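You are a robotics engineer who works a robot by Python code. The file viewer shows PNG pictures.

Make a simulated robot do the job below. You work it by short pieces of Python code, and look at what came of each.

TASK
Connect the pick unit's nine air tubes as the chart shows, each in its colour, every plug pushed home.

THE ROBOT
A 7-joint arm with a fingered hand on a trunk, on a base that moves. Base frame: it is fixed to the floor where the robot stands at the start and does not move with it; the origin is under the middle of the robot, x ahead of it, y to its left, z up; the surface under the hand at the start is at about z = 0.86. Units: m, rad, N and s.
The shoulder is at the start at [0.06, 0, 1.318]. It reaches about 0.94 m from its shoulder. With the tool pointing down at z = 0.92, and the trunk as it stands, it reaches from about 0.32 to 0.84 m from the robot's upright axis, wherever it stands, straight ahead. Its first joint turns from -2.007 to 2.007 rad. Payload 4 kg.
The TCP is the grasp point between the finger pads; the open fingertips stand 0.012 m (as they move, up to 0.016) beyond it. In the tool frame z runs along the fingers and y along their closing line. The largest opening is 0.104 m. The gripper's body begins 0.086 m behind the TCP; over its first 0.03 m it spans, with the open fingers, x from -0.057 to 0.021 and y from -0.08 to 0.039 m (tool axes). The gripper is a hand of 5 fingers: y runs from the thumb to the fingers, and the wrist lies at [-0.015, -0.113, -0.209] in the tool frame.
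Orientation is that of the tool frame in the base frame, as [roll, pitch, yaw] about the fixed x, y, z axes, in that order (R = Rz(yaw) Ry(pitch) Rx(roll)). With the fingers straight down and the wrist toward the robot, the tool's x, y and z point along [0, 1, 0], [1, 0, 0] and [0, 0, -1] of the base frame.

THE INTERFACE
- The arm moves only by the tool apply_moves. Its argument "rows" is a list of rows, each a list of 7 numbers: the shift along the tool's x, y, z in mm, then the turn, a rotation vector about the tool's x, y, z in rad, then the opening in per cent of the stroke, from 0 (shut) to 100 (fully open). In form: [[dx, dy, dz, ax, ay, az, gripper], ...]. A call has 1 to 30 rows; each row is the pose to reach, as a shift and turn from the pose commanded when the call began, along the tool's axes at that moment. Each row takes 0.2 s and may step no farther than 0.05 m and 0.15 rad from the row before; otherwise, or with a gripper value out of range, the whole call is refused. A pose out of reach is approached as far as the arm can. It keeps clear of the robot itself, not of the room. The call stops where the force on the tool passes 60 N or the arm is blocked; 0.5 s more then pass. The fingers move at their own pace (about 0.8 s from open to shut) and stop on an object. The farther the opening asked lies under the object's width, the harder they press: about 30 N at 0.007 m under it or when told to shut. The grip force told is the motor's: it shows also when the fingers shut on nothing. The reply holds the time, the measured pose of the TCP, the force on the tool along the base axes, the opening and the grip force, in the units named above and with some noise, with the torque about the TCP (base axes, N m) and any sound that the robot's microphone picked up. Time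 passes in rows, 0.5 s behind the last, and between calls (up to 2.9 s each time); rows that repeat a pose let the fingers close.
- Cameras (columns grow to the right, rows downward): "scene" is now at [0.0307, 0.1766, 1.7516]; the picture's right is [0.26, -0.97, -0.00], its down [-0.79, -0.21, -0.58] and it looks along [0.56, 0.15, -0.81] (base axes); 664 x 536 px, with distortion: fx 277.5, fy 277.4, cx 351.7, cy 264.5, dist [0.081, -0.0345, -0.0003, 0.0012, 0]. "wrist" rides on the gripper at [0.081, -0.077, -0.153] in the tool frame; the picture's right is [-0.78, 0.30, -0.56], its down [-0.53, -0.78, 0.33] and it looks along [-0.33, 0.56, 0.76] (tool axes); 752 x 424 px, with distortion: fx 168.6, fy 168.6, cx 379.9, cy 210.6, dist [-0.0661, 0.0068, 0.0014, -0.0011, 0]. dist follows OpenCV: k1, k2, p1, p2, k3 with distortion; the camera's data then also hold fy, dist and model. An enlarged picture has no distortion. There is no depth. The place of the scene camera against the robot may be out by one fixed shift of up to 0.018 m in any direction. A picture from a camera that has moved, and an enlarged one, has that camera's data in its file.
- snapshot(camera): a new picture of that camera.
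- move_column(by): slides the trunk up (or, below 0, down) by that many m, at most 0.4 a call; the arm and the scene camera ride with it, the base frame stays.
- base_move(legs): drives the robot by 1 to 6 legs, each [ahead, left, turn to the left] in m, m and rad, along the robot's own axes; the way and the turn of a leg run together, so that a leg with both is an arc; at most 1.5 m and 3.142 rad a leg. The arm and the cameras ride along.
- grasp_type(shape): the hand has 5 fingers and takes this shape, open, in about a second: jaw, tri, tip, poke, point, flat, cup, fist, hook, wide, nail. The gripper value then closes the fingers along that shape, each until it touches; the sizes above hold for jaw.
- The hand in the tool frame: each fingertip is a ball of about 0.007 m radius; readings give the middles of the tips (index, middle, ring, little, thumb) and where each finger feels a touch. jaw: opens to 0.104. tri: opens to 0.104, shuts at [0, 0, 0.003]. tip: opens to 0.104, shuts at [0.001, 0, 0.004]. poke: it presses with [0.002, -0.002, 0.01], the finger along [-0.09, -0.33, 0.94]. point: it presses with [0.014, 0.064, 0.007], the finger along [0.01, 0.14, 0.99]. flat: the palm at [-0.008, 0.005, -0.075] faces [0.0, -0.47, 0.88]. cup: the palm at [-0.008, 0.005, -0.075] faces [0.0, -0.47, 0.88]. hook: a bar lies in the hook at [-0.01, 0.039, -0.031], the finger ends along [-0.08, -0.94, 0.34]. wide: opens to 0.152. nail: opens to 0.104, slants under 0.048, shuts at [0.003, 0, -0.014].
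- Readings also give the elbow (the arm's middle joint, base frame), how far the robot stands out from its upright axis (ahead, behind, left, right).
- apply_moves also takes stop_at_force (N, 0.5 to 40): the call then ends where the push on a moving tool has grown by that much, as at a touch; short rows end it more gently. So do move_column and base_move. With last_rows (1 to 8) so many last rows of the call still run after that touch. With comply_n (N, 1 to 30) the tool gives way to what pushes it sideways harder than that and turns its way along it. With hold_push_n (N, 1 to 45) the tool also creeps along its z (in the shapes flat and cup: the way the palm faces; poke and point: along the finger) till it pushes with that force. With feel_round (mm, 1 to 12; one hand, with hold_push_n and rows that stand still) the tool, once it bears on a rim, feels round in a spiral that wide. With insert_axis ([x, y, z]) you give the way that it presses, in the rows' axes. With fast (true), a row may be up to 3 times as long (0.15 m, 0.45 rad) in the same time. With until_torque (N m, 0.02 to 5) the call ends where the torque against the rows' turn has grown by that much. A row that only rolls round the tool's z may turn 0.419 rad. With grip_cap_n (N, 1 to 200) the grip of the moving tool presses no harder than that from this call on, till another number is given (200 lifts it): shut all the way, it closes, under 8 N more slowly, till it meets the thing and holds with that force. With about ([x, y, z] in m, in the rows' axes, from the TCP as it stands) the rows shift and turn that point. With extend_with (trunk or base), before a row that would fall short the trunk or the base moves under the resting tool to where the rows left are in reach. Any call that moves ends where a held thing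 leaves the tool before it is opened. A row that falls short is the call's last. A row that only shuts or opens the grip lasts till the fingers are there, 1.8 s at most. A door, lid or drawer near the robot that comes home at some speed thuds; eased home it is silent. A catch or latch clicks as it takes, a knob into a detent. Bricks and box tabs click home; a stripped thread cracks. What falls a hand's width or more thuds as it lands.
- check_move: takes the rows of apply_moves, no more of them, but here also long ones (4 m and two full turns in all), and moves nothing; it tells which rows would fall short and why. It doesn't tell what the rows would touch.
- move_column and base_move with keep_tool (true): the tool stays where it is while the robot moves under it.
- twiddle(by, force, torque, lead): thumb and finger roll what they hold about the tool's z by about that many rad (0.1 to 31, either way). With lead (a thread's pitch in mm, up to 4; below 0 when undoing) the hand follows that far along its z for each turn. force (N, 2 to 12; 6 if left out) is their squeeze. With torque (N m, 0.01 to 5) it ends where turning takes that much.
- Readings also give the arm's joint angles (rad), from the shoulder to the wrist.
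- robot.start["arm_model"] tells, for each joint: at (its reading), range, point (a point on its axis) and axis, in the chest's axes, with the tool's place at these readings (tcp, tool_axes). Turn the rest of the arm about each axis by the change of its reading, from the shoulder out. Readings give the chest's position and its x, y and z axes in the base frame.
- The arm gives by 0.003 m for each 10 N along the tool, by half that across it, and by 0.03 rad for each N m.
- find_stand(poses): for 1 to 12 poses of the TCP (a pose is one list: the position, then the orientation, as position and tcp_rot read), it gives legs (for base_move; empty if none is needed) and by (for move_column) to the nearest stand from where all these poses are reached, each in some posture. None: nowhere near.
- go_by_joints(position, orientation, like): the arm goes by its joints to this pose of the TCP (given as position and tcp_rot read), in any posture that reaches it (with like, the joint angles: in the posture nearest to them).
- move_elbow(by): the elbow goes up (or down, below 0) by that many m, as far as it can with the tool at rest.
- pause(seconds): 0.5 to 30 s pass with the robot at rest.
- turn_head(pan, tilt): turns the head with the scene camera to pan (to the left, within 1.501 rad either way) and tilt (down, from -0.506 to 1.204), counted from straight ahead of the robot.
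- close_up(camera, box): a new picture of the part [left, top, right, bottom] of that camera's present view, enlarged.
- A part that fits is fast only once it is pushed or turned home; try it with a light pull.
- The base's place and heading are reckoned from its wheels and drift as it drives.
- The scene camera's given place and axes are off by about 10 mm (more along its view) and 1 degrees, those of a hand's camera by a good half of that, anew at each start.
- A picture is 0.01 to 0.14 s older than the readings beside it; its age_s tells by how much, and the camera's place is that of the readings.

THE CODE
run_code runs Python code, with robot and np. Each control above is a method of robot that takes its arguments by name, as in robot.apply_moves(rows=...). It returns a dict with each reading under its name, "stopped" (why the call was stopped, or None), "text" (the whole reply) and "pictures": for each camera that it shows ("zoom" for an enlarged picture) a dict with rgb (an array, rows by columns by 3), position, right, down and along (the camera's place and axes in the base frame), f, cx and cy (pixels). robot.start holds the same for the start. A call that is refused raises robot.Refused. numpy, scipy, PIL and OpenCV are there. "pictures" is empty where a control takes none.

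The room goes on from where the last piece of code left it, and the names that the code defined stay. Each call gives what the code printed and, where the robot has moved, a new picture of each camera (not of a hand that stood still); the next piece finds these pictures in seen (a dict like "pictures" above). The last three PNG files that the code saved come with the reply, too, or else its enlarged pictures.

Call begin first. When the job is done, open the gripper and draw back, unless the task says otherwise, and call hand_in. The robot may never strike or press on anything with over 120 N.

Request:
begin()

```text
The code runs in /workdir/runs/start0.
time_s: 0.0
position: [0.4353, -0.1788, 1.1438]
tcp_rot: [-3.14, -0.001, 1.571]
force: [0.6, -0.3, -0.1]
wrist_torque: [0.02, 0.01, -0.02]
gripper_width: 0.1037
grip_force: 0.1
shape: jaw
fingertips: [[0.0057, 0.0581, 0.0029], [-0.0106, 0.0587, 0.0045], [-0.0287, 0.0592, 0.0006], [-0.0425, 0.0573, -0.019], [-0.0003, -0.0586, 0.002]]
joint angles: [0.286, 0.401, -0.4, 2.169, -1.613, -0.506, 1.155]
elbow: [0.1922, -0.0394, 1.6417]
trunk travel left (down, up): [-0.898, 0.092]
robot x, y, heading: [0.0011, -0.0031, 0.0]
stands out: [0.512, 0.276, 0.276, 0.276]
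chest position: [0.0021, 0.0007, 1.3172]
chest axes: [[1.0, 0.0, -0.001], [0.0, 1.0, -0.0001], [0.001, 0.0001, 1.0]]
head pan, tilt: [0.258, 0.951]
at 0 s; pictures: scene, wrist
```

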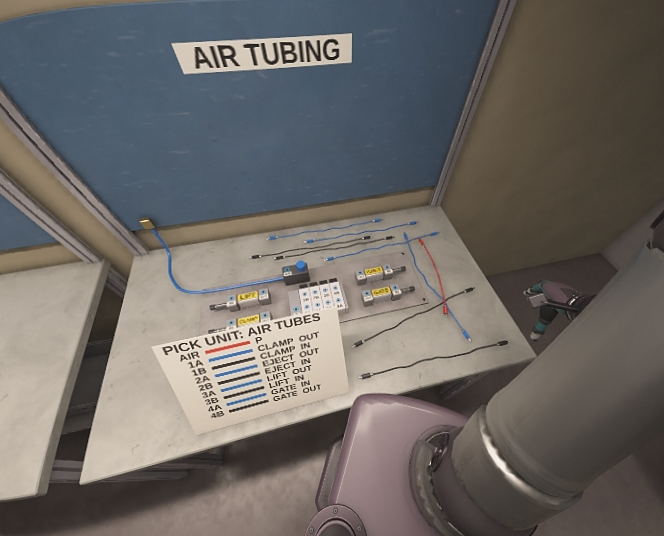

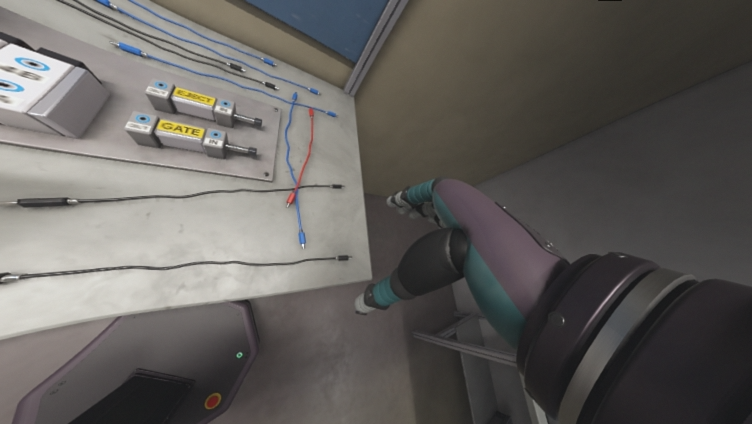

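```python
import numpy as np, cv2
from PIL import Image
print(robot.start.keys())
print(robot.start['arm_model'])
for k,p in robot.start['pictures'].items():
    print(k,{a:(b if a!='rgb' else b.shape) for a,b in p.items()})
r=robot.close_up(camera='scene',box=[140,300,360,450])
r=robot.close_up(camera='scene',box=[195,235,325,340])
r=robot.close_up(camera='scene',box=[300,235,430,340])
print(r['text'])
```

```text
dict_keys(['stopped', 'text', 'time_s', 'position', 'tcp_rot', 'force', 'wrist_torque', 'gripper_width', 'grip_force', 'shape', 'fingertips', 'joint angles', 'elbow', 'trunk travel left (down, up)', 'robot x, y, heading', 'stands out', 'chest position', 'chest axes', 'head pan, tilt', 'pictures', 'arm_model'])
{'at': [0.28606, 0.4016, -0.39898, 2.16927, -1.61216, -0.50597, 1.15593], 'range': [[-1.95477, 1.95477], [-0.31416, 2.70526], [-2.56563, 2.56563], [0.03491, 2.6529], [-2.86234, 2.86234], [-2.00713, 2.00713], [-3.00197, 3.00197]], 'point': [[0.0587, -0.0001, -0.0998], [0.0586, -0.0001, 0.0002], [0.0979, -0.0117, 0.0969], [0.1896, -0.0388, 0.3225], [0.2311, -0.0885, 0.2311], [0.3195, -0.194, 0.0369], [0.3617, -0.194, -0.019]], 'axis': [[0.001, 0.0001, -1.0], [0.2822, 0.9594, 0.0004], [0.3741, -0.1104, 0.9208], [0.6032, 0.7832, -0.1511], [0.3712, -0.4434, -0.8159], [-0.7302, 0.4033, -0.5514], [0.6027, 0.0001, -0.798]], 'slides': [False, False, False, False, False, False, False], 'tcp': [0.4332, -0.1789, -0.1722], 'tool_axes': [[0.0001, 1.0, 0.0002], [1.0, -0.0001, 0.0011], [0.0011, 0.0002, -1.0]]}
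scene {'position': array([0.0307, 0.1766, 1.7516]), 'right': array([ 2.560e-01, -9.667e-01, -2.000e-04]), 'down': array([-0.7873, -0.2084, -0.5803]), 'along': array([ 0.5609,  0.1487, -0.8144]), 'f': 277.5, 'cx': 351.7, 'cy': 264.5, 'fy': 277.4, 'dist': array([ 0.081 , -0.0345, -0.0003,  0.0012,  0.    ]), 'model': 'radial', 'age_s': 0.025, 'rgb': (536, 664, 3)}
wrist {'position': array([ 0.3588, -0.0964,  1.2977]), 'right': array([ 0.2965, -0.7766,  0.5558]), 'down': array([-0.7775, -0.5342, -0.3318]), 'along': array([ 0.5546, -0.3338, -0.7623]), 'f': 168.6, 'cx': 379.9, 'cy': 210.6, 'fy': 168.6, 'dist': array([-0.0661,  0.0068,  0.0014, -0.0011,  0.    ]), 'model': 'radial', 'age_s': 0.017, 'rgb': (424, 752, 3)}
5.13 times; it has an f, cx and cy of its own
at 0 s; pictures: 002_zoom.png, 003_zoom.png, 004_zoom.png
```

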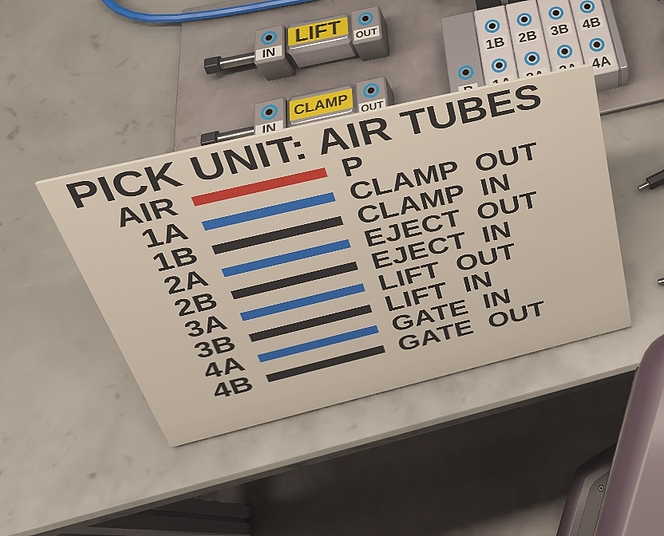

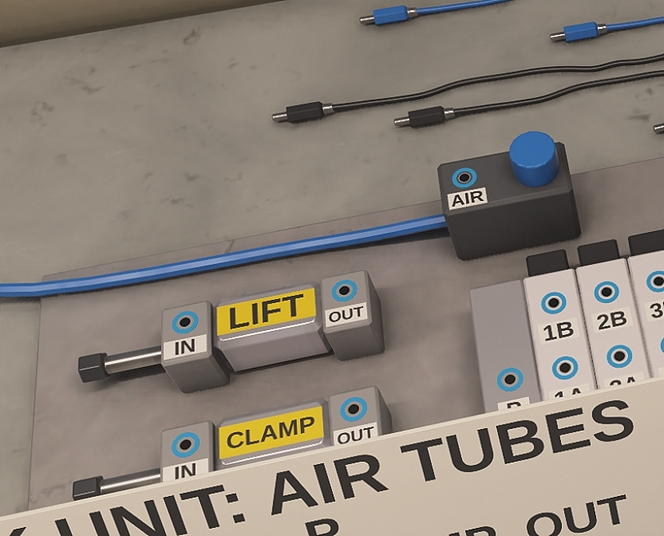

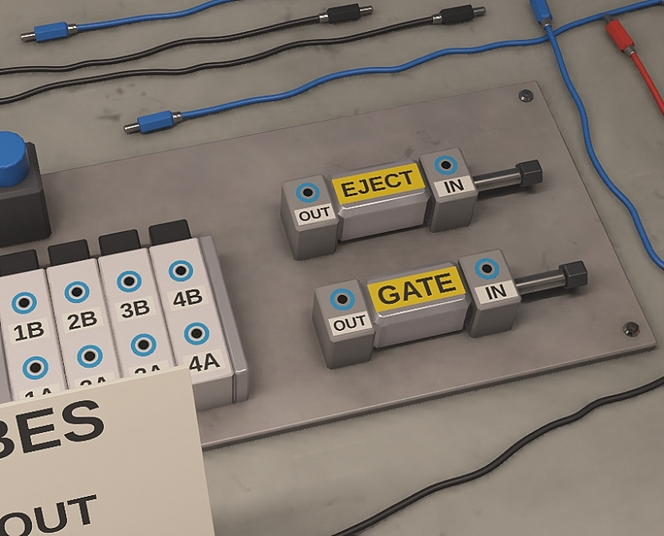

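```python
r=robot.close_up(camera='scene',box=[240,195,350,283])
r=robot.close_up(camera='scene',box=[340,195,450,283])
r=robot.close_up(camera='scene',box=[340,225,540,390])
print({a:(b if a!='rgb' else b.shape) for a,b in r['pictures']['zoom'].items()})
```

```text
{'position': array([0.0307, 0.1766, 1.7516]), 'right': array([ 2.560e-01, -9.667e-01, -2.000e-04]), 'down': array([-0.7873, -0.2084, -0.5803]), 'along': array([ 0.5609,  0.1487, -0.8144]), 'f': 912.2, 'cx': 51.1, 'cy': 129.4, 'age_s': 0.025, 'rgb': (536, 664, 3)}
at 0 s; pictures: 005_zoom.png, 006_zoom.png, 007_zoom.png
```

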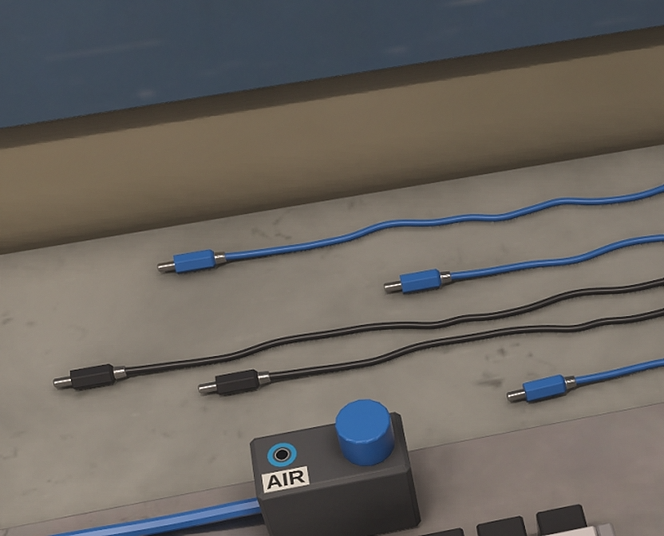

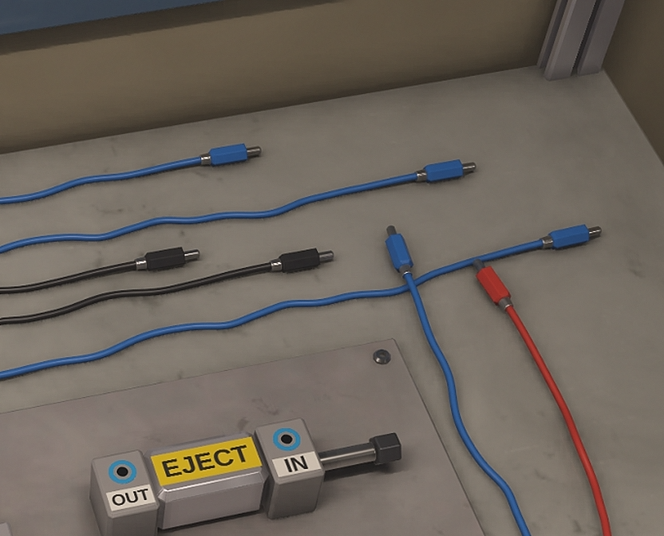

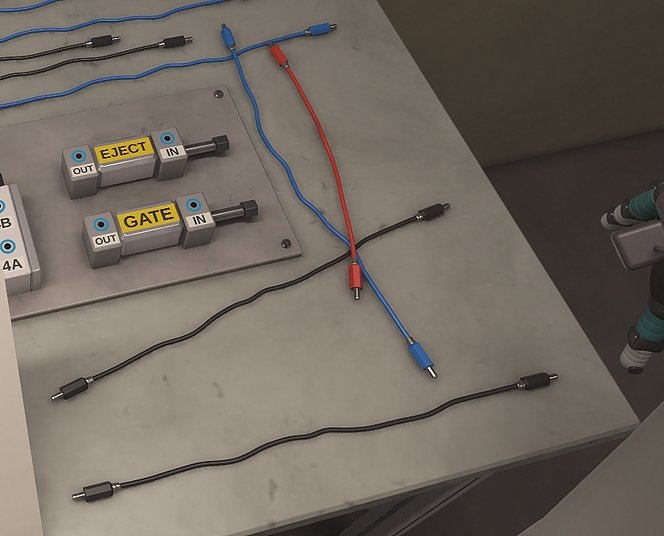

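```python
from scipy.spatial.transform import Rotation as Rot
np.set_printoptions(precision=4,suppress=True,linewidth=160)
def Kof(p):
    return np.array([[p['f'],0,p['cx']],[0,p.get('fy',p['f']),p['cy']],[0,0,1.]])
def Rcam(p):
    M=np.array([p['right'],p['down'],p['along']]).T
    u,s,vt=np.linalg.svd(M); return u@vt
def ray(p,uv):
    uv=np.array(uv,float).reshape(1,1,2)
    d=p.get('dist',np.zeros(5))
    n=cv2.undistortPointsIter(uv,Kof(p),np.array(d,float),None,None,(3,100,1e-9)).ravel()
    v=Rcam(p)@np.array([n[0],n[1],1.]); return v/np.linalg.norm(v)
def onz(p,uv,z):
    v=ray(p,uv); o=np.array(p['position']); return o+v*(z-o[2])/v[2]
def proj(p,X):
    X=np.atleast_2d(X).astype(float)
    Xc=(X-np.array(p['position']))@Rcam(p)
    d=p.get('dist',np.zeros(5))
    uv,_=cv2.projectPoints(Xc,np.zeros(3),np.zeros(3),Kof(p),np.array(d,float))
    return uv.reshape(-1,2)
S0=robot.start['pictures']['scene'];W0=robot.start['pictures']['wrist']
for n,uv in dict(tableFR=(538,361),tableBR=(441,205),tableFL=(80,483),tableBL=(134,257),chartBL=(197,434),chartBR=(349,393),plateFR=(430,302),plateBR=(405,252),plateBL=(203,295),
  b1L=(271,238),b1R=(378,221),b2L=(309,242),b2R=(414,224),k1L=(255,257),k1R=(368,238),k2L=(279,258),k2R=(390,238),b3L=(330,259),b3R=(435,234),b4F=(405,236),b4N=(466,335),rF=(422,242),rN=(445,309),k3L=(360,343),k3R=(469,290),k4L=(367,376),k4R=(501,344)).items():
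    print(n,onz(S0,uv,0.865))
for n,uv in dict(chartTL=(151,346),chartTR=(339,313)).items():
    for z in (0.95,1.0,1.05): print(n,onz(S0,uv,z))
print(onz(W0,(371,279),0.86),onz(W0,(354,95),0.86))
```

```text
tableFR [ 0.4364 -0.3046  0.865 ]
tableBR [1.0681 0.03   0.865 ]
tableFL [-0.1642  0.8141  0.865 ]
tableBL [0.4599 1.1624 0.865 ]
chartBL [-0.0011  0.5956  0.865 ]
chartBR [0.1942 0.2284 0.865 ]
plateFR [0.5543 0.0278 0.865 ]
plateBR [0.7563 0.1463 0.865 ]
plateBL [0.3757 0.8184 0.865 ]
b1L [0.6865 0.6996 0.865 ]
b1R [0.8983 0.2868 0.865 ]
b2L [0.7069 0.5394 0.865 ]
b2R [0.9197 0.1321 0.865 ]
k1L [0.5784 0.7187 0.865 ]
k1R [0.7911 0.3073 0.865 ]
k2L [0.5981 0.6257 0.865 ]
k2R [0.8145 0.2181 0.865 ]
b3L [0.6452 0.4288 0.865 ]
b3R [0.8839 0.0395 0.865 ]
b4F [0.8413 0.1592 0.865 ]
b4N [ 0.4629 -0.0955  0.865 ]
rF [0.8262 0.0867 0.865 ]
rN [ 0.5403 -0.0245  0.865 ]
k3L [0.3454 0.2323 0.865 ]
k3R [ 0.6402 -0.1023  0.865 ]
k4L [0.2531 0.188  0.865 ]
k4R [ 0.4619 -0.2013  0.865 ]
chartTL [0.1596 0.8042 0.95  ]
chartTL [0.1516 0.765  1.    ]
chartTL [0.1435 0.7259 1.05  ]
chartTR [0.3913 0.3136 0.95  ]
chartTR [0.3688 0.3051 1.    ]
chartTR [0.3463 0.2965 1.05  ]
[ 0.4628 -0.3376  0.86  ] [1.1143 0.0242 0.86  ]
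at 0 s; pictures: none, as the robot has not moved
```

```python
import time
def save(p,name):
    Image.fromarray(p['rgb'] if isinstance(p,dict) else p).save(name)
ims=[]
for pan,tilt in [(1.3,1.0),(-0.8,0.9),(0.6,1.2)]:
    r=robot.turn_head(pan=pan,tilt=tilt)
    s=robot.snapshot(camera='scene')['pictures']['scene']
    ims.append(s); save(s,f'sv{len(ims)}.png'); print(s['position'])
print(r['text'])
```

```text
[-0.0347  0.2374  1.7472]
[0.009  0.0842 1.7564]
[-0.0022  0.1912  1.7315]
time_s: 6.0
position: [0.4354, -0.1786, 1.1437]
tcp_rot: [-3.14, -0.001, 1.571]
force: [-1.0, -0.8, 0.6]
wrist_torque: [0.02, 0.0, 0.04]
gripper_width: 0.1037
grip_force: 0.1
shape: jaw
fingertips: [[0.0057, 0.0581, 0.0029], [-0.0106, 0.0587, 0.0045], [-0.0287, 0.0592, 0.0006], [-0.0425, 0.0573, -0.019], [-0.0003, -0.0586, 0.002]]
joint angles: [0.284, 0.401, -0.4, 2.169, -1.614, -0.504, 1.159]
elbow: [0.1906, -0.035, 1.6395]
trunk travel left (down, up): [-0.898, 0.092]
robot x, y, heading: [0.0011, -0.0031, 0.0]
stands out: [0.512, 0.276, 0.276, 0.276]
chest position: [0.0021, 0.0007, 1.3172]
chest axes: [[1.0, 0.0, -0.001], [0.0, 1.0, -0.0001], [0.001, 0.0001, 1.0]]
head pan, tilt: [0.599, 1.201]
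at 6 s; pictures: scene, wrist, sv1.png, sv2.png, sv3.png
```

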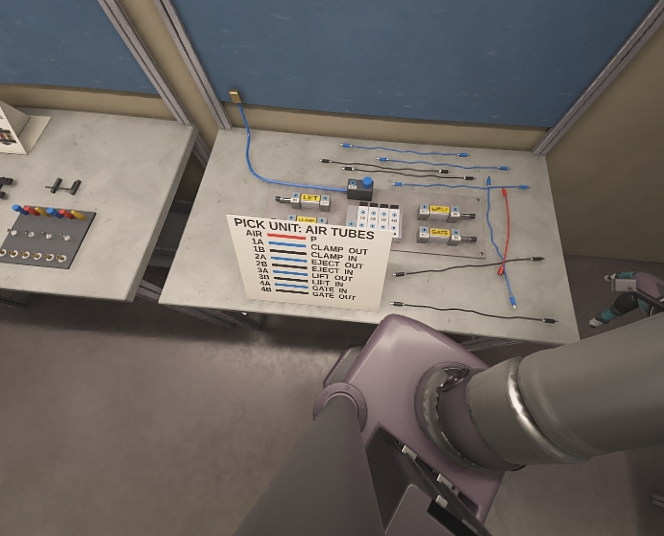

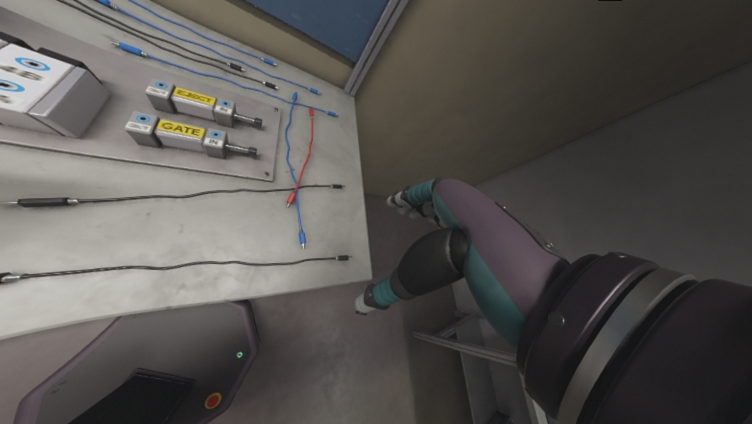

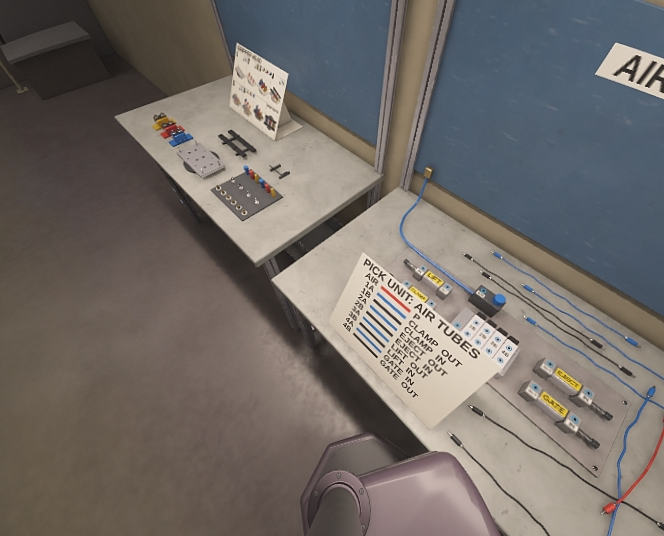

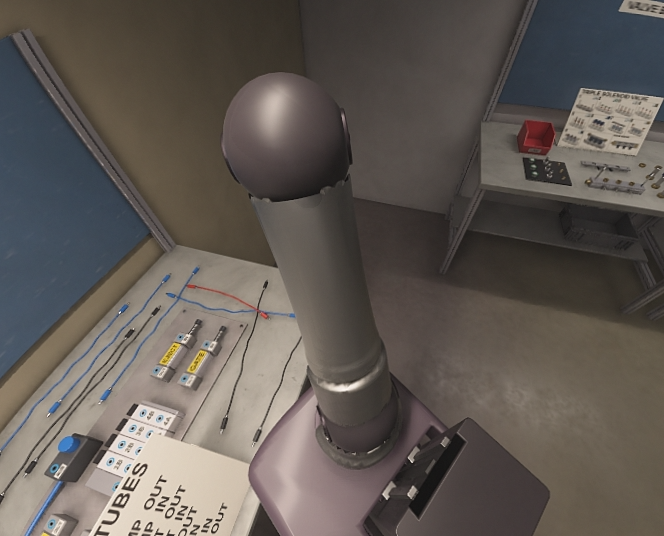

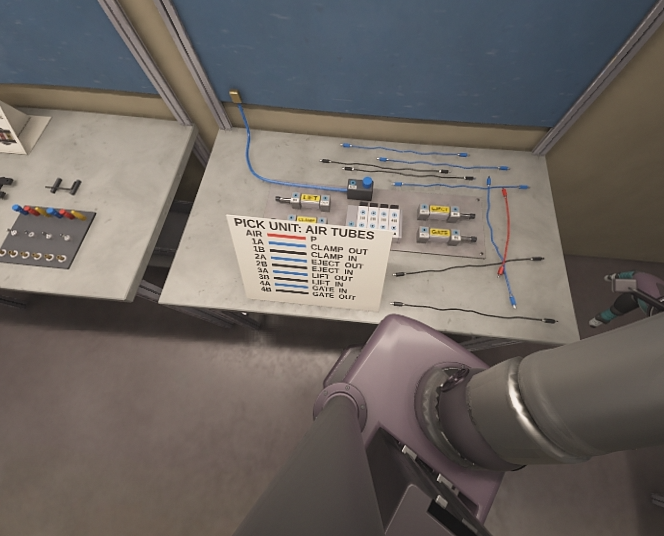

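```python
AM=robot.start['arm_model']
ST={'r':r,'grip':100}
def upd(r):
    ST['r']=r; return r
def pose(r=None):
    r=r or ST['r']
    return np.array(r['position']),Rot.from_euler('xyz',r['tcp_rot']).as_matrix()
def mkrows(wps,grip,step=0.04,rs=0.12,p0R0=None):
    p0,R0=p0R0 or pose()
    rows=[];pa,Ra=p0,R0
    for pb,Rb in wps:
        pb=np.array(pb,float)
        rv=Rot.from_matrix(Ra.T@Rb).as_rotvec()
        n=max(1,int(np.ceil(max(np.linalg.norm(pb-pa)/step,np.linalg.norm(rv)/rs))))
        for i in range(1,n+1):
            p=pa+(pb-pa)*i/n; R=Ra@Rot.from_rotvec(rv*i/n).as_matrix()
            rows.append((p,R))
        pa,Ra=pb,Rb
    return rows
def rel(ps,p0,R0,grip):
    return [[*(R0.T@(p-p0)*1000).tolist(),*Rot.from_matrix(R0.T@R).as_rotvec().tolist(),float(grip)] for p,R in ps]
def go(wps,grip=None,step=0.04,rs=0.12,**kw):
    if grip is None: grip=ST['grip']
    ST['grip']=grip
    ps=mkrows(wps,grip,step,rs)
    while ps:
        ch=[]
        p0,R0=pose()
        for q in ps[:28]:
            if ch and np.linalg.norm(Rot.from_matrix(R0.T@q[1]).as_rotvec())>2.6: break
            ch.append(q)
        ps=ps[len(ch):]
        r=upd(robot.apply_moves(rows=rel(ch,p0,R0,grip),**kw))
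        if r['stopped']:
            print('STOPPED',r['stopped']); return r
    return r
def chk(wps):
    p0,R0=pose()
    return robot.check_move(rows=rel([(np.array(p,float),R) for p,R in wps],p0,R0,ST['grip']))['text']
def Rz(a): return Rot.from_rotvec([0,0,a]).as_matrix()
def Ry(a): return Rot.from_rotvec([0,a,0]).as_matrix()
def Rx(a): return Rot.from_rotvec([a,0,0]).as_matrix()
RD=np.array([[0,1,0],[1,0,0],[0,0,-1.]]).T
def show(r=None):
    r=r or ST['r']
    print({k:r[k] for k in ('position','tcp_rot','force','gripper_width','grip_force','joint angles','elbow','stopped')})
wp=[([0.45,-0.1,1.22],Rz(0.6)@RD),([0.45,0.0,1.2],Rz(1.1)@RD)]
print(chk(wp))
```

```text
every row is in reach
fingertips at the last pose, as now bent (base frame): [[0.47, 0.054, 1.198], [0.485, 0.047, 1.197], [0.501, 0.04, 1.201], [0.513, 0.031, 1.22], [0.422, -0.053, 1.199]]
at 6 s; pictures: scene, wrist
```

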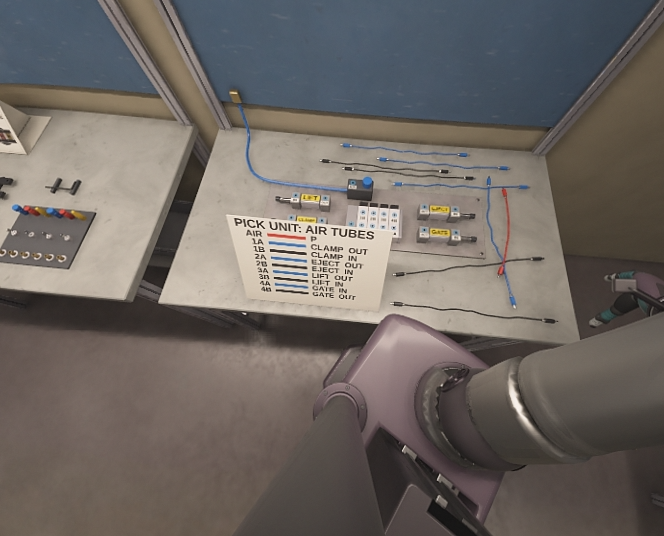

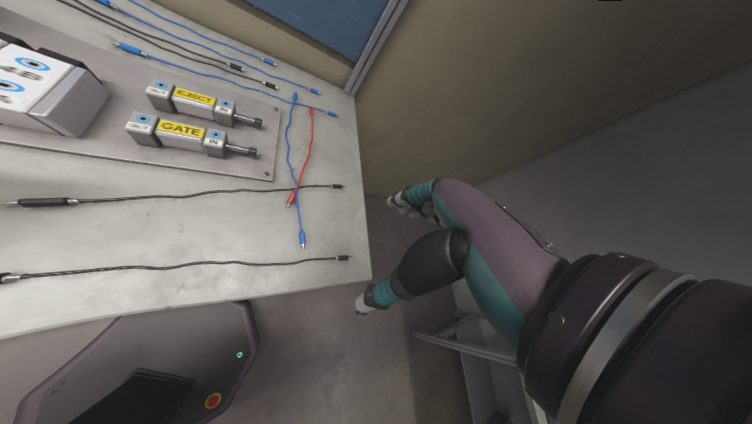

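```python
r=go(wp); show()
V=[]  # stored views
def snap(cam='wrist'):
    r=upd(robot.snapshot(camera=cam)) if False else robot.snapshot(camera=cam)
    return r['pictures'][cam]
print(robot.snapshot(camera='wrist').keys())
W1=snap()
```

```text
{'position': [0.4472, -0.0012, 1.2007], 'tcp_rot': [-3.138, 0.004, 2.673], 'force': [0.1, 0.1, 0.0], 'gripper_width': 0.1037, 'grip_force': 0.0, 'joint angles': [0.07, 0.325, -0.269, 2.009, -2.203, -0.956, 1.098], 'elbow': [0.1708, -0.0085, 1.6485], 'stopped': None}
dict_keys(['stopped', 'text', 'taken', 'pictures'])
at 9 s; pictures: scene, wrist
```

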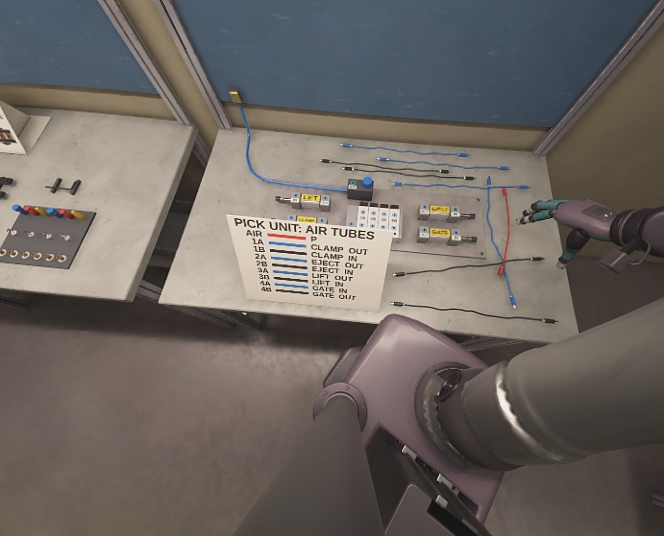

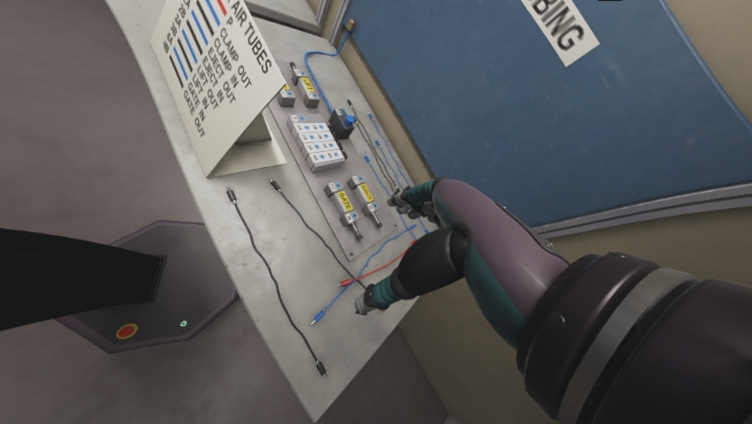

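```python
def tri(obs):
    A=np.zeros((3,3));b=np.zeros(3);L=[]
    for p,uv in obs:
        v=ray(p,uv);o=np.array(p['position']);M=np.eye(3)-np.outer(v,v);A+=M;b+=M@o;L.append((M,o))
    X=np.linalg.solve(A,b)
    return X,[round(float(np.linalg.norm(M@(X-o)))*1000,1) for M,o in L]
S1=seen['scene']
print('chartTR',tri([(S0,(339,313)),(S1,(392,231)),(W1,(284,87))]))
print('chartBR',tri([(S0,(349,393)),(S1,(381,311)),(W1,(207,178))]))
print('tableFR',tri([(S0,(538,361)),(S1,(580,341)),(W1,(315,421)),(W0,(371,279))]))
print('tableBR',tri([(S0,(441,205)),(S1,(545,156)),(W0,(354,95))]))
print('foot',onz(W1,(286,162),0.86))
print('tableFL',onz(S1,(160,304),0.86))
for sh in ['tip','nail','tri']:
    r=upd(robot.grasp_type(shape=sh)); print(sh,r['fingertips'],r['gripper_width'])
    ims=[]
    for g in (100,25,0):
        r=upd(robot.apply_moves(rows=[[0,0,0,0,0,0,g]]*3)); print(g,r['fingertips'],r['gripper_width'])
        if g==25:
            a=robot.close_up(camera='wrist',box=[300,130,560,330])['pictures']['zoom']['rgb']
            b=robot.close_up(camera='scene',box=[500,170,660,290])['pictures']['zoom']['rgb']
            h=max(a.shape[0],b.shape[0]); im=np.zeros((h,a.shape[1]+b.shape[1],3),np.uint8); im[:a.shape[0],:a.shape[1]]=a; im[:b.shape[0],a.shape[1]:]=b
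            save(im,sh+'.png')
```

```text
chartTR (array([0.3242, 0.2906, 1.1102]), [6.0, 4.1, 2.2])
chartBR (array([0.1958, 0.2195, 0.8477]), [10.0, 5.2, 9.4])
tableFR (array([ 0.4644, -0.3371,  0.8378]), [19.3, 15.8, 20.4, 11.4])
tableBR (array([1.0492, 0.0247, 0.8812]), [7.9, 14.4, 17.2])
foot [0.3607 0.3024 0.86  ]
tableFL [-0.1691  0.7994  0.86  ]
tip [[0.001, 0.0576, 0.0035], [-0.0089, -0.0033, -0.0449], [-0.0253, -0.0068, -0.0521], [-0.0376, -0.0085, -0.0574], [-0.0003, -0.0586, 0.002]] 0.1031
100 [[0.001, 0.0582, 0.0017], [-0.0083, -0.003, -0.047], [-0.0251, -0.0066, -0.0551], [-0.0366, -0.008, -0.0617], [0.0002, -0.0601, 0.0022]] 0.1038
25 [[0.0002, 0.0197, 0.004], [-0.0091, -0.003, -0.0461], [-0.0248, -0.0076, -0.0561], [-0.0369, -0.008, -0.0622], [0.0004, -0.0207, 0.0033]] 0.0246
0 [[0.0015, 0.0007, 0.004], [-0.009, -0.0024, -0.0535], [-0.0247, -0.0075, -0.0614], [-0.0365, -0.0085, -0.067], [-0.005, -0.0039, 0.0022]] 0.0
nail [[0.0002, 0.0551, 0.0028], [-0.0091, -0.0034, -0.047], [-0.0254, -0.0075, -0.0572], [-0.0358, -0.0092, -0.0625], [-0.0003, -0.0542, 0.003]] 0.0948
100 [[0.0001, 0.059, 0.0021], [-0.0091, -0.0034, -0.047], [-0.0252, -0.0082, -0.0553], [-0.0359, -0.009, -0.0617], [0.0, -0.059, 0.0025]] 0.0928
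25 [[0.0027, 0.0199, -0.0135], [-0.0094, -0.0048, -0.0471], [-0.0243, -0.0072, -0.0551], [-0.0375, -0.0086, -0.0612], [0.0014, -0.0211, -0.0151]] 0.0255
0 [[0.0044, 0.0013, -0.0142], [-0.0077, -0.0041, -0.0524], [-0.0246, -0.007, -0.0599], [-0.0355, -0.0077, -0.0661], [0.0014, -0.0065, -0.0157]] 0.0
tri [[0.007, 0.0559, 0.0035], [-0.0116, 0.0511, 0.0046], [-0.0255, -0.0069, -0.0569], [-0.0368, -0.0076, -0.0657], [-0.0003, -0.0568, 0.0021]] 0.0941
100 [[0.0085, 0.0554, 0.0037], [-0.0095, 0.0598, 0.0042], [-0.0245, -0.0062, -0.0544], [-0.0356, -0.0081, -0.0616], [0.0008, -0.0591, 0.0018]] 0.0971
25 [[0.0082, 0.0196, 0.0043], [-0.0096, 0.0194, 0.0043], [-0.0245, -0.0062, -0.0544], [-0.0372, -0.008, -0.0616], [-0.0005, -0.0213, 0.0027]] 0.024
0 [[0.0084, 0.0028, 0.0033], [-0.0088, 0.001, 0.0019], [-0.025, -0.0066, -0.0604], [-0.0359, -0.008, -0.0668], [-0.0006, 0.0001, 0.0011]] 0.0
at 28 s; pictures: scene, wrist, tip.png, nail.png, tri.png
```

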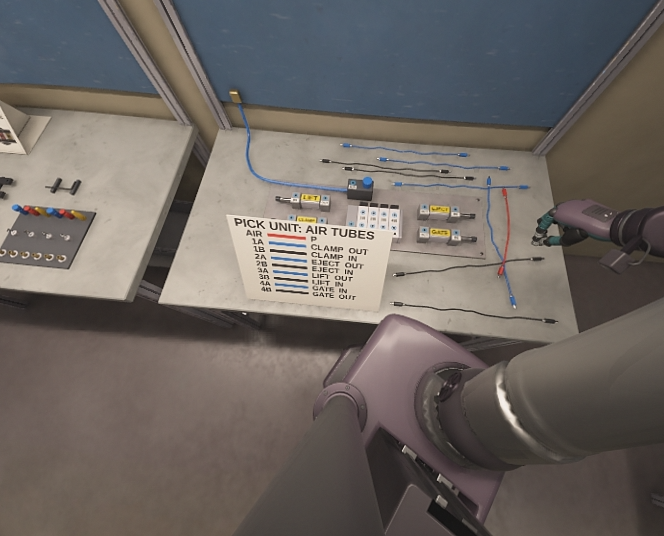

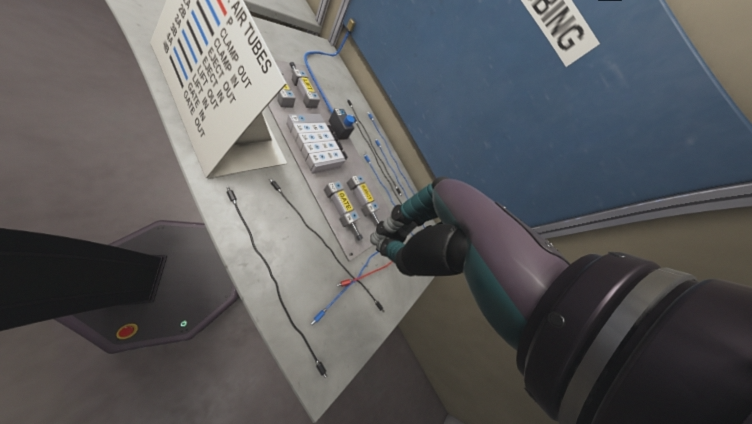

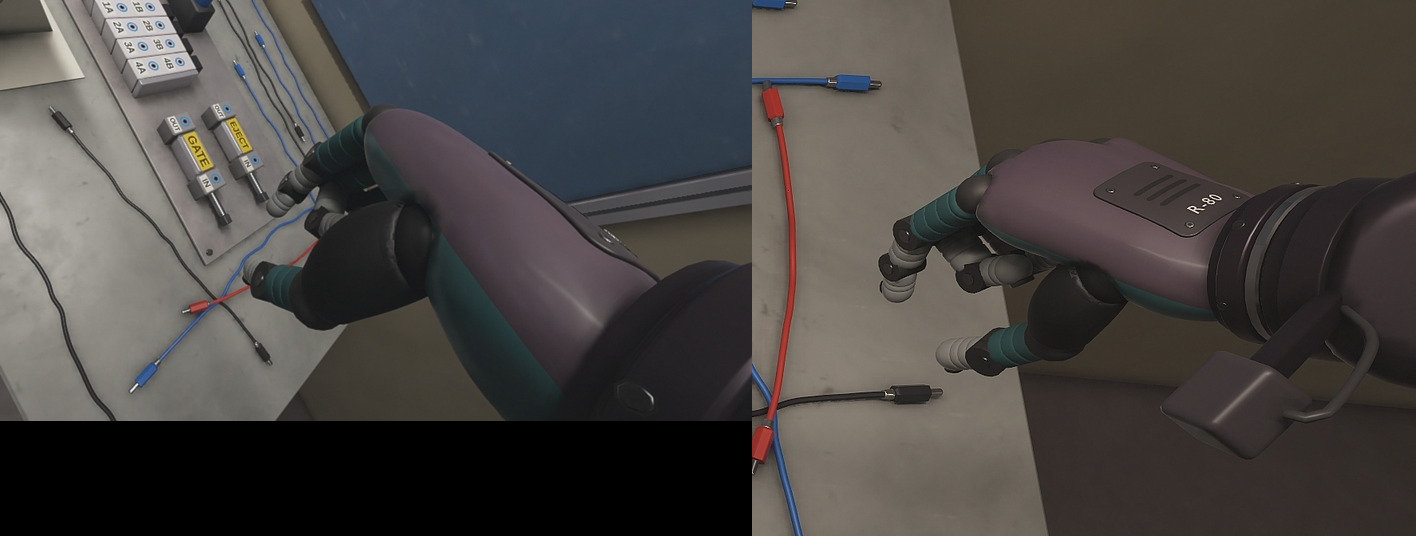

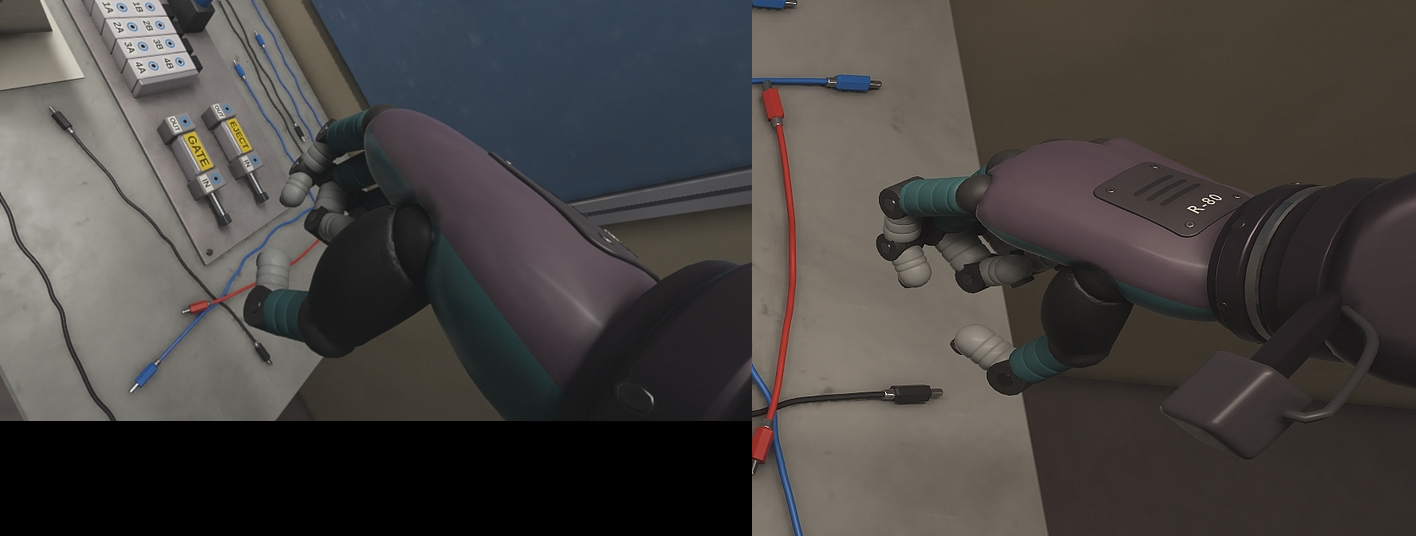

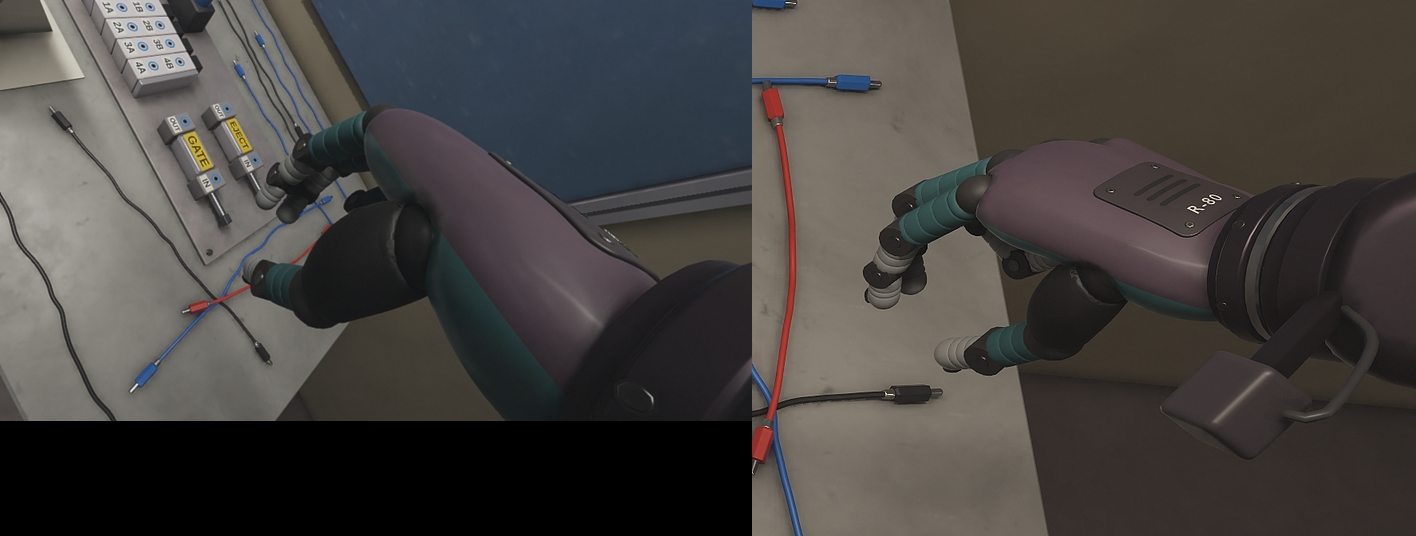

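```python
r=upd(robot.grasp_type(shape='tip'))
r=upd(robot.base_move(legs=[[-0.35*0.881,-0.35*0.472,0],[0,0,0.49]]))
r=upd(robot.turn_head(pan=0.1,tilt=1.0))
print(r['text'])
robot.close_up(camera='scene',box=[150,220,550,460])
```

```text
time_s: 35.3
position: [0.0824, 0.0534, 1.2017]
tcp_rot: [-3.138, 0.004, -3.101]
force: [0.4, 0.1, -0.2]
wrist_torque: [-0.06, -0.01, 0.02]
gripper_width: 0.0998
grip_force: 0.0
shape: tip
fingertips: [[-0.0007, 0.0533, 0.0047], [-0.0091, -0.004, -0.0462], [-0.0257, -0.0063, -0.0547], [-0.0371, -0.0078, -0.0619], [-0.0003, -0.0592, 0.0013]]
joint angles: [0.07, 0.325, -0.269, 2.009, -2.204, -0.956, 1.098]
elbow: [-0.1562, -0.088, 1.6501]
trunk travel left (down, up): [-0.898, 0.092]
robot x, y, heading: [-0.3113, -0.1652, 0.506]
stands out: [0.513, 0.276, 0.276, 0.276]
chest position: [-0.3084, -0.1633, 1.3175]
chest axes: [[0.8725, 0.4886, -0.0011], [-0.4886, 0.8725, -0.0005], [0.0007, 0.0009, 1.0]]
head pan, tilt: [0.099, 1.0]
at 35 s; pictures: scene, wrist, 043_zoom.png
```

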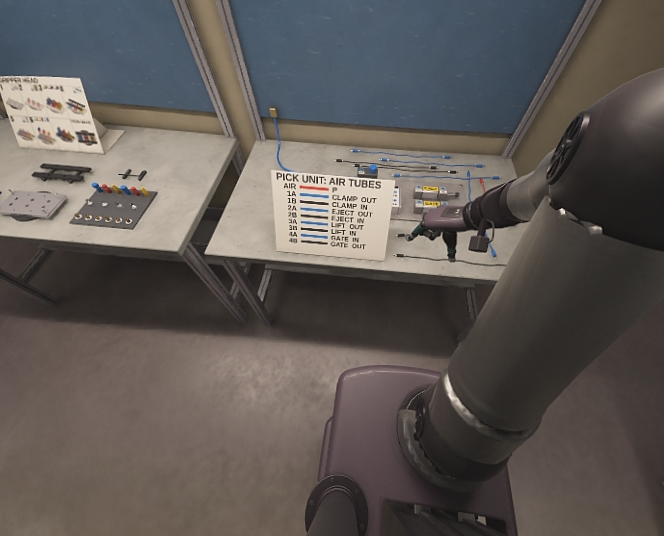

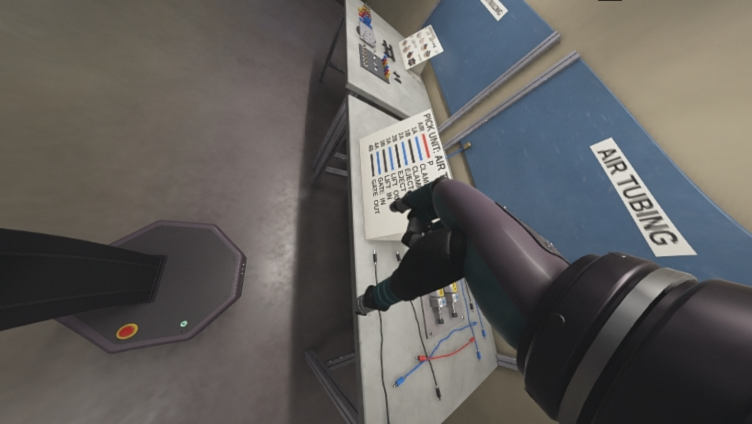

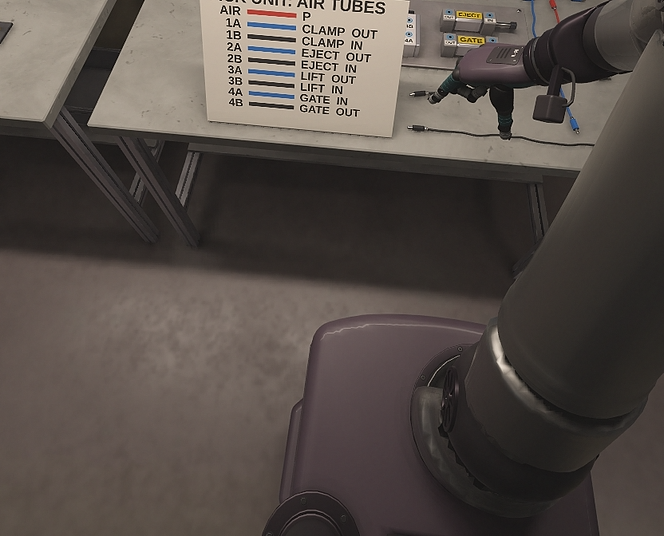

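```python
W2=seen['wrist'];S2=seen['scene']
p,R=pose()
H=0.506
Rn=Rz(H)@Ry(0.6)@Rz(1.1)@RD
print(chk([(p,Rn)]))
r=go([(p,Rn)]);show()
W3=snap()
```

```text
every row is in reach
fingertips at the last pose, as now bent (base frame): [[0.074, 0.104, 1.184], [0.113, 0.062, 1.237], [0.131, 0.061, 1.236], [0.145, 0.061, 1.236], [0.087, -0.005, 1.215]]
{'position': [0.0811, 0.0528, 1.2014], 'tcp_rot': [-2.835, -0.526, 3.095], 'force': [-0.5, 0.3, 0.0], 'gripper_width': 0.0998, 'grip_force': 0.1, 'joint angles': [-0.009, 0.639, -0.33, 1.59, -2.482, -1.436, 1.66], 'elbow': [-0.0741, -0.0319, 1.5953], 'stopped': None}
at 37 s; pictures: scene, wrist
```

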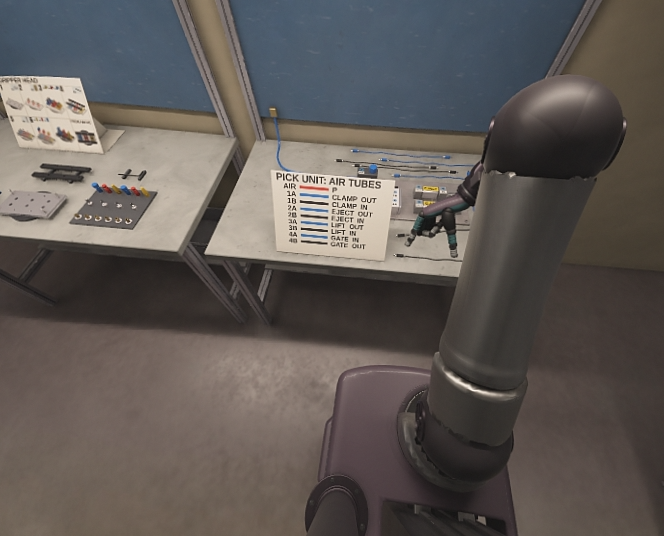

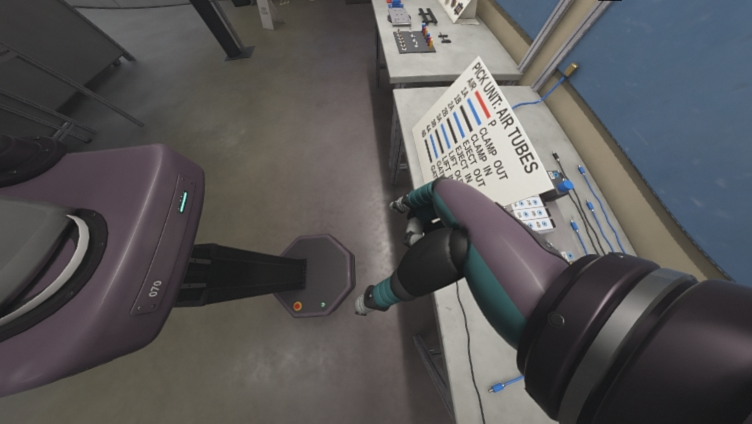

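```python
S3=seen['scene']
def inrob(X,r=None):
    r=r or ST['r']; x,y,h=r['robot x, y, heading']
    return Rz(-h)@(np.array(X)-[x,y,0])
X,e=tri([(S3,(341,374)),(W3,(160,146))]);print('chest top corner',inrob(X),e)
c=X
# bottom corner: same xy
v=ray(W3,(204,172));o=W3['position'];t=np.linalg.norm(c[:2]-o[:2])/np.linalg.norm(v[:2]);print('bottom',inrob(o+t*v))
for z in (0.15,0.2,0.25):
    print(z,inrob(onz(W3,(306,260),z)),inrob(onz(W3,(305,289),z)),inrob(onz(W3,(355,255),z)),inrob(onz(W2,(166,256),z)),inrob(onz(W2,(246,255),z)))
for z in (0.8,0.9,1.0): print(z,inrob(onz(W3,(215,245),z)),inrob(onz(W3,(205,304),z)))
AX=np.array(AM['axis']);AX/=np.linalg.norm(AX,axis=1)[:,None];PT=np.array(AM['point']);Q0=np.array(AM['at']);QR=np.array(AM['range'])
T0=np.array(AM['tcp']);RT0=np.array(AM['tool_axes']).T
u_,s_,vt_=np.linalg.svd(RT0);RT0=u_@vt_
def rod(a,t):
    K=np.array([[0,-a[2],a[1]],[a[2],0,-a[0]],[-a[1],a[0],0]]);return np.eye(3)+np.sin(t)*K+(1-np.cos(t))*K@K
def fk(q):
    R=np.eye(3);t=np.zeros(3);ps=[];ax=[]
    for i in range(7):
        ps.append(R@PT[i]+t);ax.append(R@AX[i])
        Ri=rod(AX[i],q[i]-Q0[i]); t=t+R@(PT[i]-Ri@PT[i]); R=R@Ri
    return R@T0+t,R@RT0,np.array(ps),np.array(ax)
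r=ST['r'];pp,RR,ps,ax=fk(r['joint angles']);C=np.array(r['chest axes']).T
print(C@pp+r['chest position'],r['position'],C@ps[3]+r['chest position'],r['elbow'])
print('wrist pts in tool',[(RR.T@(x-pp)).round(3) for x in ps[4:]],[(RR.T@a).round(3) for a in ax[4:]])
```

```text
chest top corner [0.1298 0.1813 1.2108] [12.1, 12.1]
bottom [0.1233 0.1711 1.1337]
0.15 [-0.0865  0.0878  0.15  ] [-0.0848 -0.1065  0.15  ] [0.2683 0.0953 0.15  ] [-0.0783  0.1021  0.15  ] [0.2526 0.1116 0.15  ]
0.2 [-0.0649  0.083   0.2   ] [-0.0633 -0.1034  0.2   ] [0.2755 0.0903 0.2   ] [-0.0608  0.0967  0.2   ] [0.2564 0.1058 0.2   ]
0.25 [-0.0434  0.0783  0.25  ] [-0.0418 -0.1003  0.25  ] [0.2827 0.0852 0.25  ] [-0.0433  0.0912  0.25  ] [0.2601 0.0999 0.25  ]
0.8 [-0.1586  0.1024  0.8   ] [-0.1522 -0.0967  0.8   ]
0.9 [-0.0555  0.0799  0.9   ] [-0.0502 -0.0853  0.9   ]
1.0 [0.0475 0.0575 1.    ] [ 0.0517 -0.0739  1.    ]
[0.08   0.052  1.2009] [0.0811, 0.0528, 1.2014] [-0.0754 -0.0306  1.5984] [-0.0741, -0.0319, 1.5953]
wrist pts in tool [array([ 0.22 , -0.15 , -0.222]), array([-0.015, -0.113, -0.209]), array([-0.015, -0.071, -0.153])] [array([-0.987,  0.151,  0.054]), array([-0.089, -0.795,  0.599]), array([0.   , 0.602, 0.799])]
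at 37 s; pictures: none, as the robot has not moved
```

```python
p,R=pose()
r=go([(p+[0,0,0.02],Rz(H+0.5)@RD)]);show()
r=upd(robot.base_move(legs=[[0.46,0,0]]))
r=upd(robot.turn_head(pan=0.0,tilt=1.05))
print(r['text'])
```

```text
{'position': [0.0819, 0.0526, 1.2211], 'tcp_rot': [3.141, -0.001, 2.573], 'force': [0.9, 0.0, 0.3], 'gripper_width': 0.0998, 'grip_force': 0.1, 'joint angles': [-0.124, 0.129, -0.375, 2.187, -2.131, -0.553, 1.6], 'elbow': [-0.2201, -0.1098, 1.6648], 'stopped': None}
time_s: 43.7
position: [0.4845, 0.2803, 1.2221]
tcp_rot: [3.141, -0.001, 2.573]
force: [0.0, 0.0, 0.0]
wrist_torque: [0.03, -0.02, -0.01]
gripper_width: 0.0998
grip_force: 0.1
shape: tip
fingertips: [[-0.0007, 0.0533, 0.0047], [-0.0091, -0.004, -0.0462], [-0.0257, -0.0063, -0.0547], [-0.0371, -0.0078, -0.0619], [-0.0003, -0.0592, 0.0013]]
joint angles: [-0.124, 0.127, -0.375, 2.187, -2.135, -0.557, 1.602]
elbow: [0.1817, 0.1207, 1.6624]
trunk travel left (down, up): [-0.898, 0.092]
robot x, y, heading: [0.0968, 0.0617, 0.512]
stands out: [0.506, 0.276, 0.276, 0.276]
chest position: [0.0954, 0.0638, 1.3177]
chest axes: [[0.8731, 0.4876, -0.0008], [-0.4876, 0.8731, -0.0005], [0.0005, 0.0009, 1.0]]
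head pan, tilt: [0.0, 1.052]
at 44 s; pictures: scene, wrist
```

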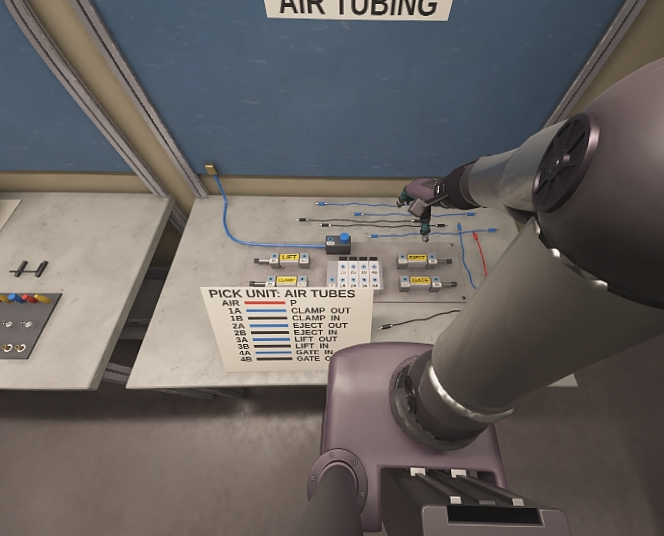

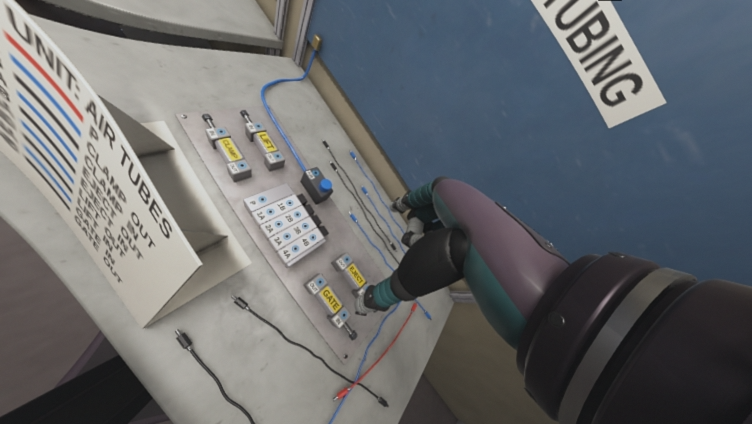

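```python
TH=0.51
RT=Rz(TH)
def Wd(u,v,z): return RT@np.array([u,v,z],float)
def Tf(X): return RT.T@np.array(X,float)
def ori(yaw=0,tilt=0,pitch=0):
    # yaw about vertical (table frame), tilt about tool y (positive: fingers point toward tool +x side), pitch about tool x
    return RT@Rz(yaw)@RD@Ry(tilt)@Rx(pitch)
def campic(cam):
    return robot.snapshot(camera=cam)['pictures'][cam]
def zoom(cam,X=None,uv=None,w=None,base=None):
    if uv is None:
        base=base or campic(cam); uv=proj(base,X)[0]
    Wm,Hm=(752,424) if cam=='wrist' else (664,536)
    w=w or Wm/6; h=w*Hm/Wm
    l=np.clip(uv[0]-w/2,0,Wm-w);t=np.clip(uv[1]-h/2,0,Hm-h)
    return robot.close_up(camera=cam,box=[int(round(l)),int(round(t)),int(round(l+w)),int(round(t+h))])['pictures']['zoom']
print(Tf(pose()[0]))
r=go([(Wd(0.62,-0.05,1.05),ori(0.5))]);show()
w=campic('wrist')
a=zoom('wrist',Wd(0.62,0.1,0.9),w=160)
b=zoom('wrist',Wd(0.41,0.03,0.865))
```

```text
[0.5597 0.0081 1.2221]
{'position': [0.5668, 0.2583, 1.0467], 'tcp_rot': [3.139, -0.003, 2.586], 'force': [0.0, 0.0, 0.1], 'gripper_width': 0.0998, 'grip_force': 0.1, 'joint angles': [0.134, 0.756, -0.253, 1.993, -1.41, -0.623, 0.759], 'elbow': [0.369, 0.1778, 1.5706], 'stopped': None}
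at 45 s; pictures: scene, wrist, 056_zoom.png, 058_zoom.png
```

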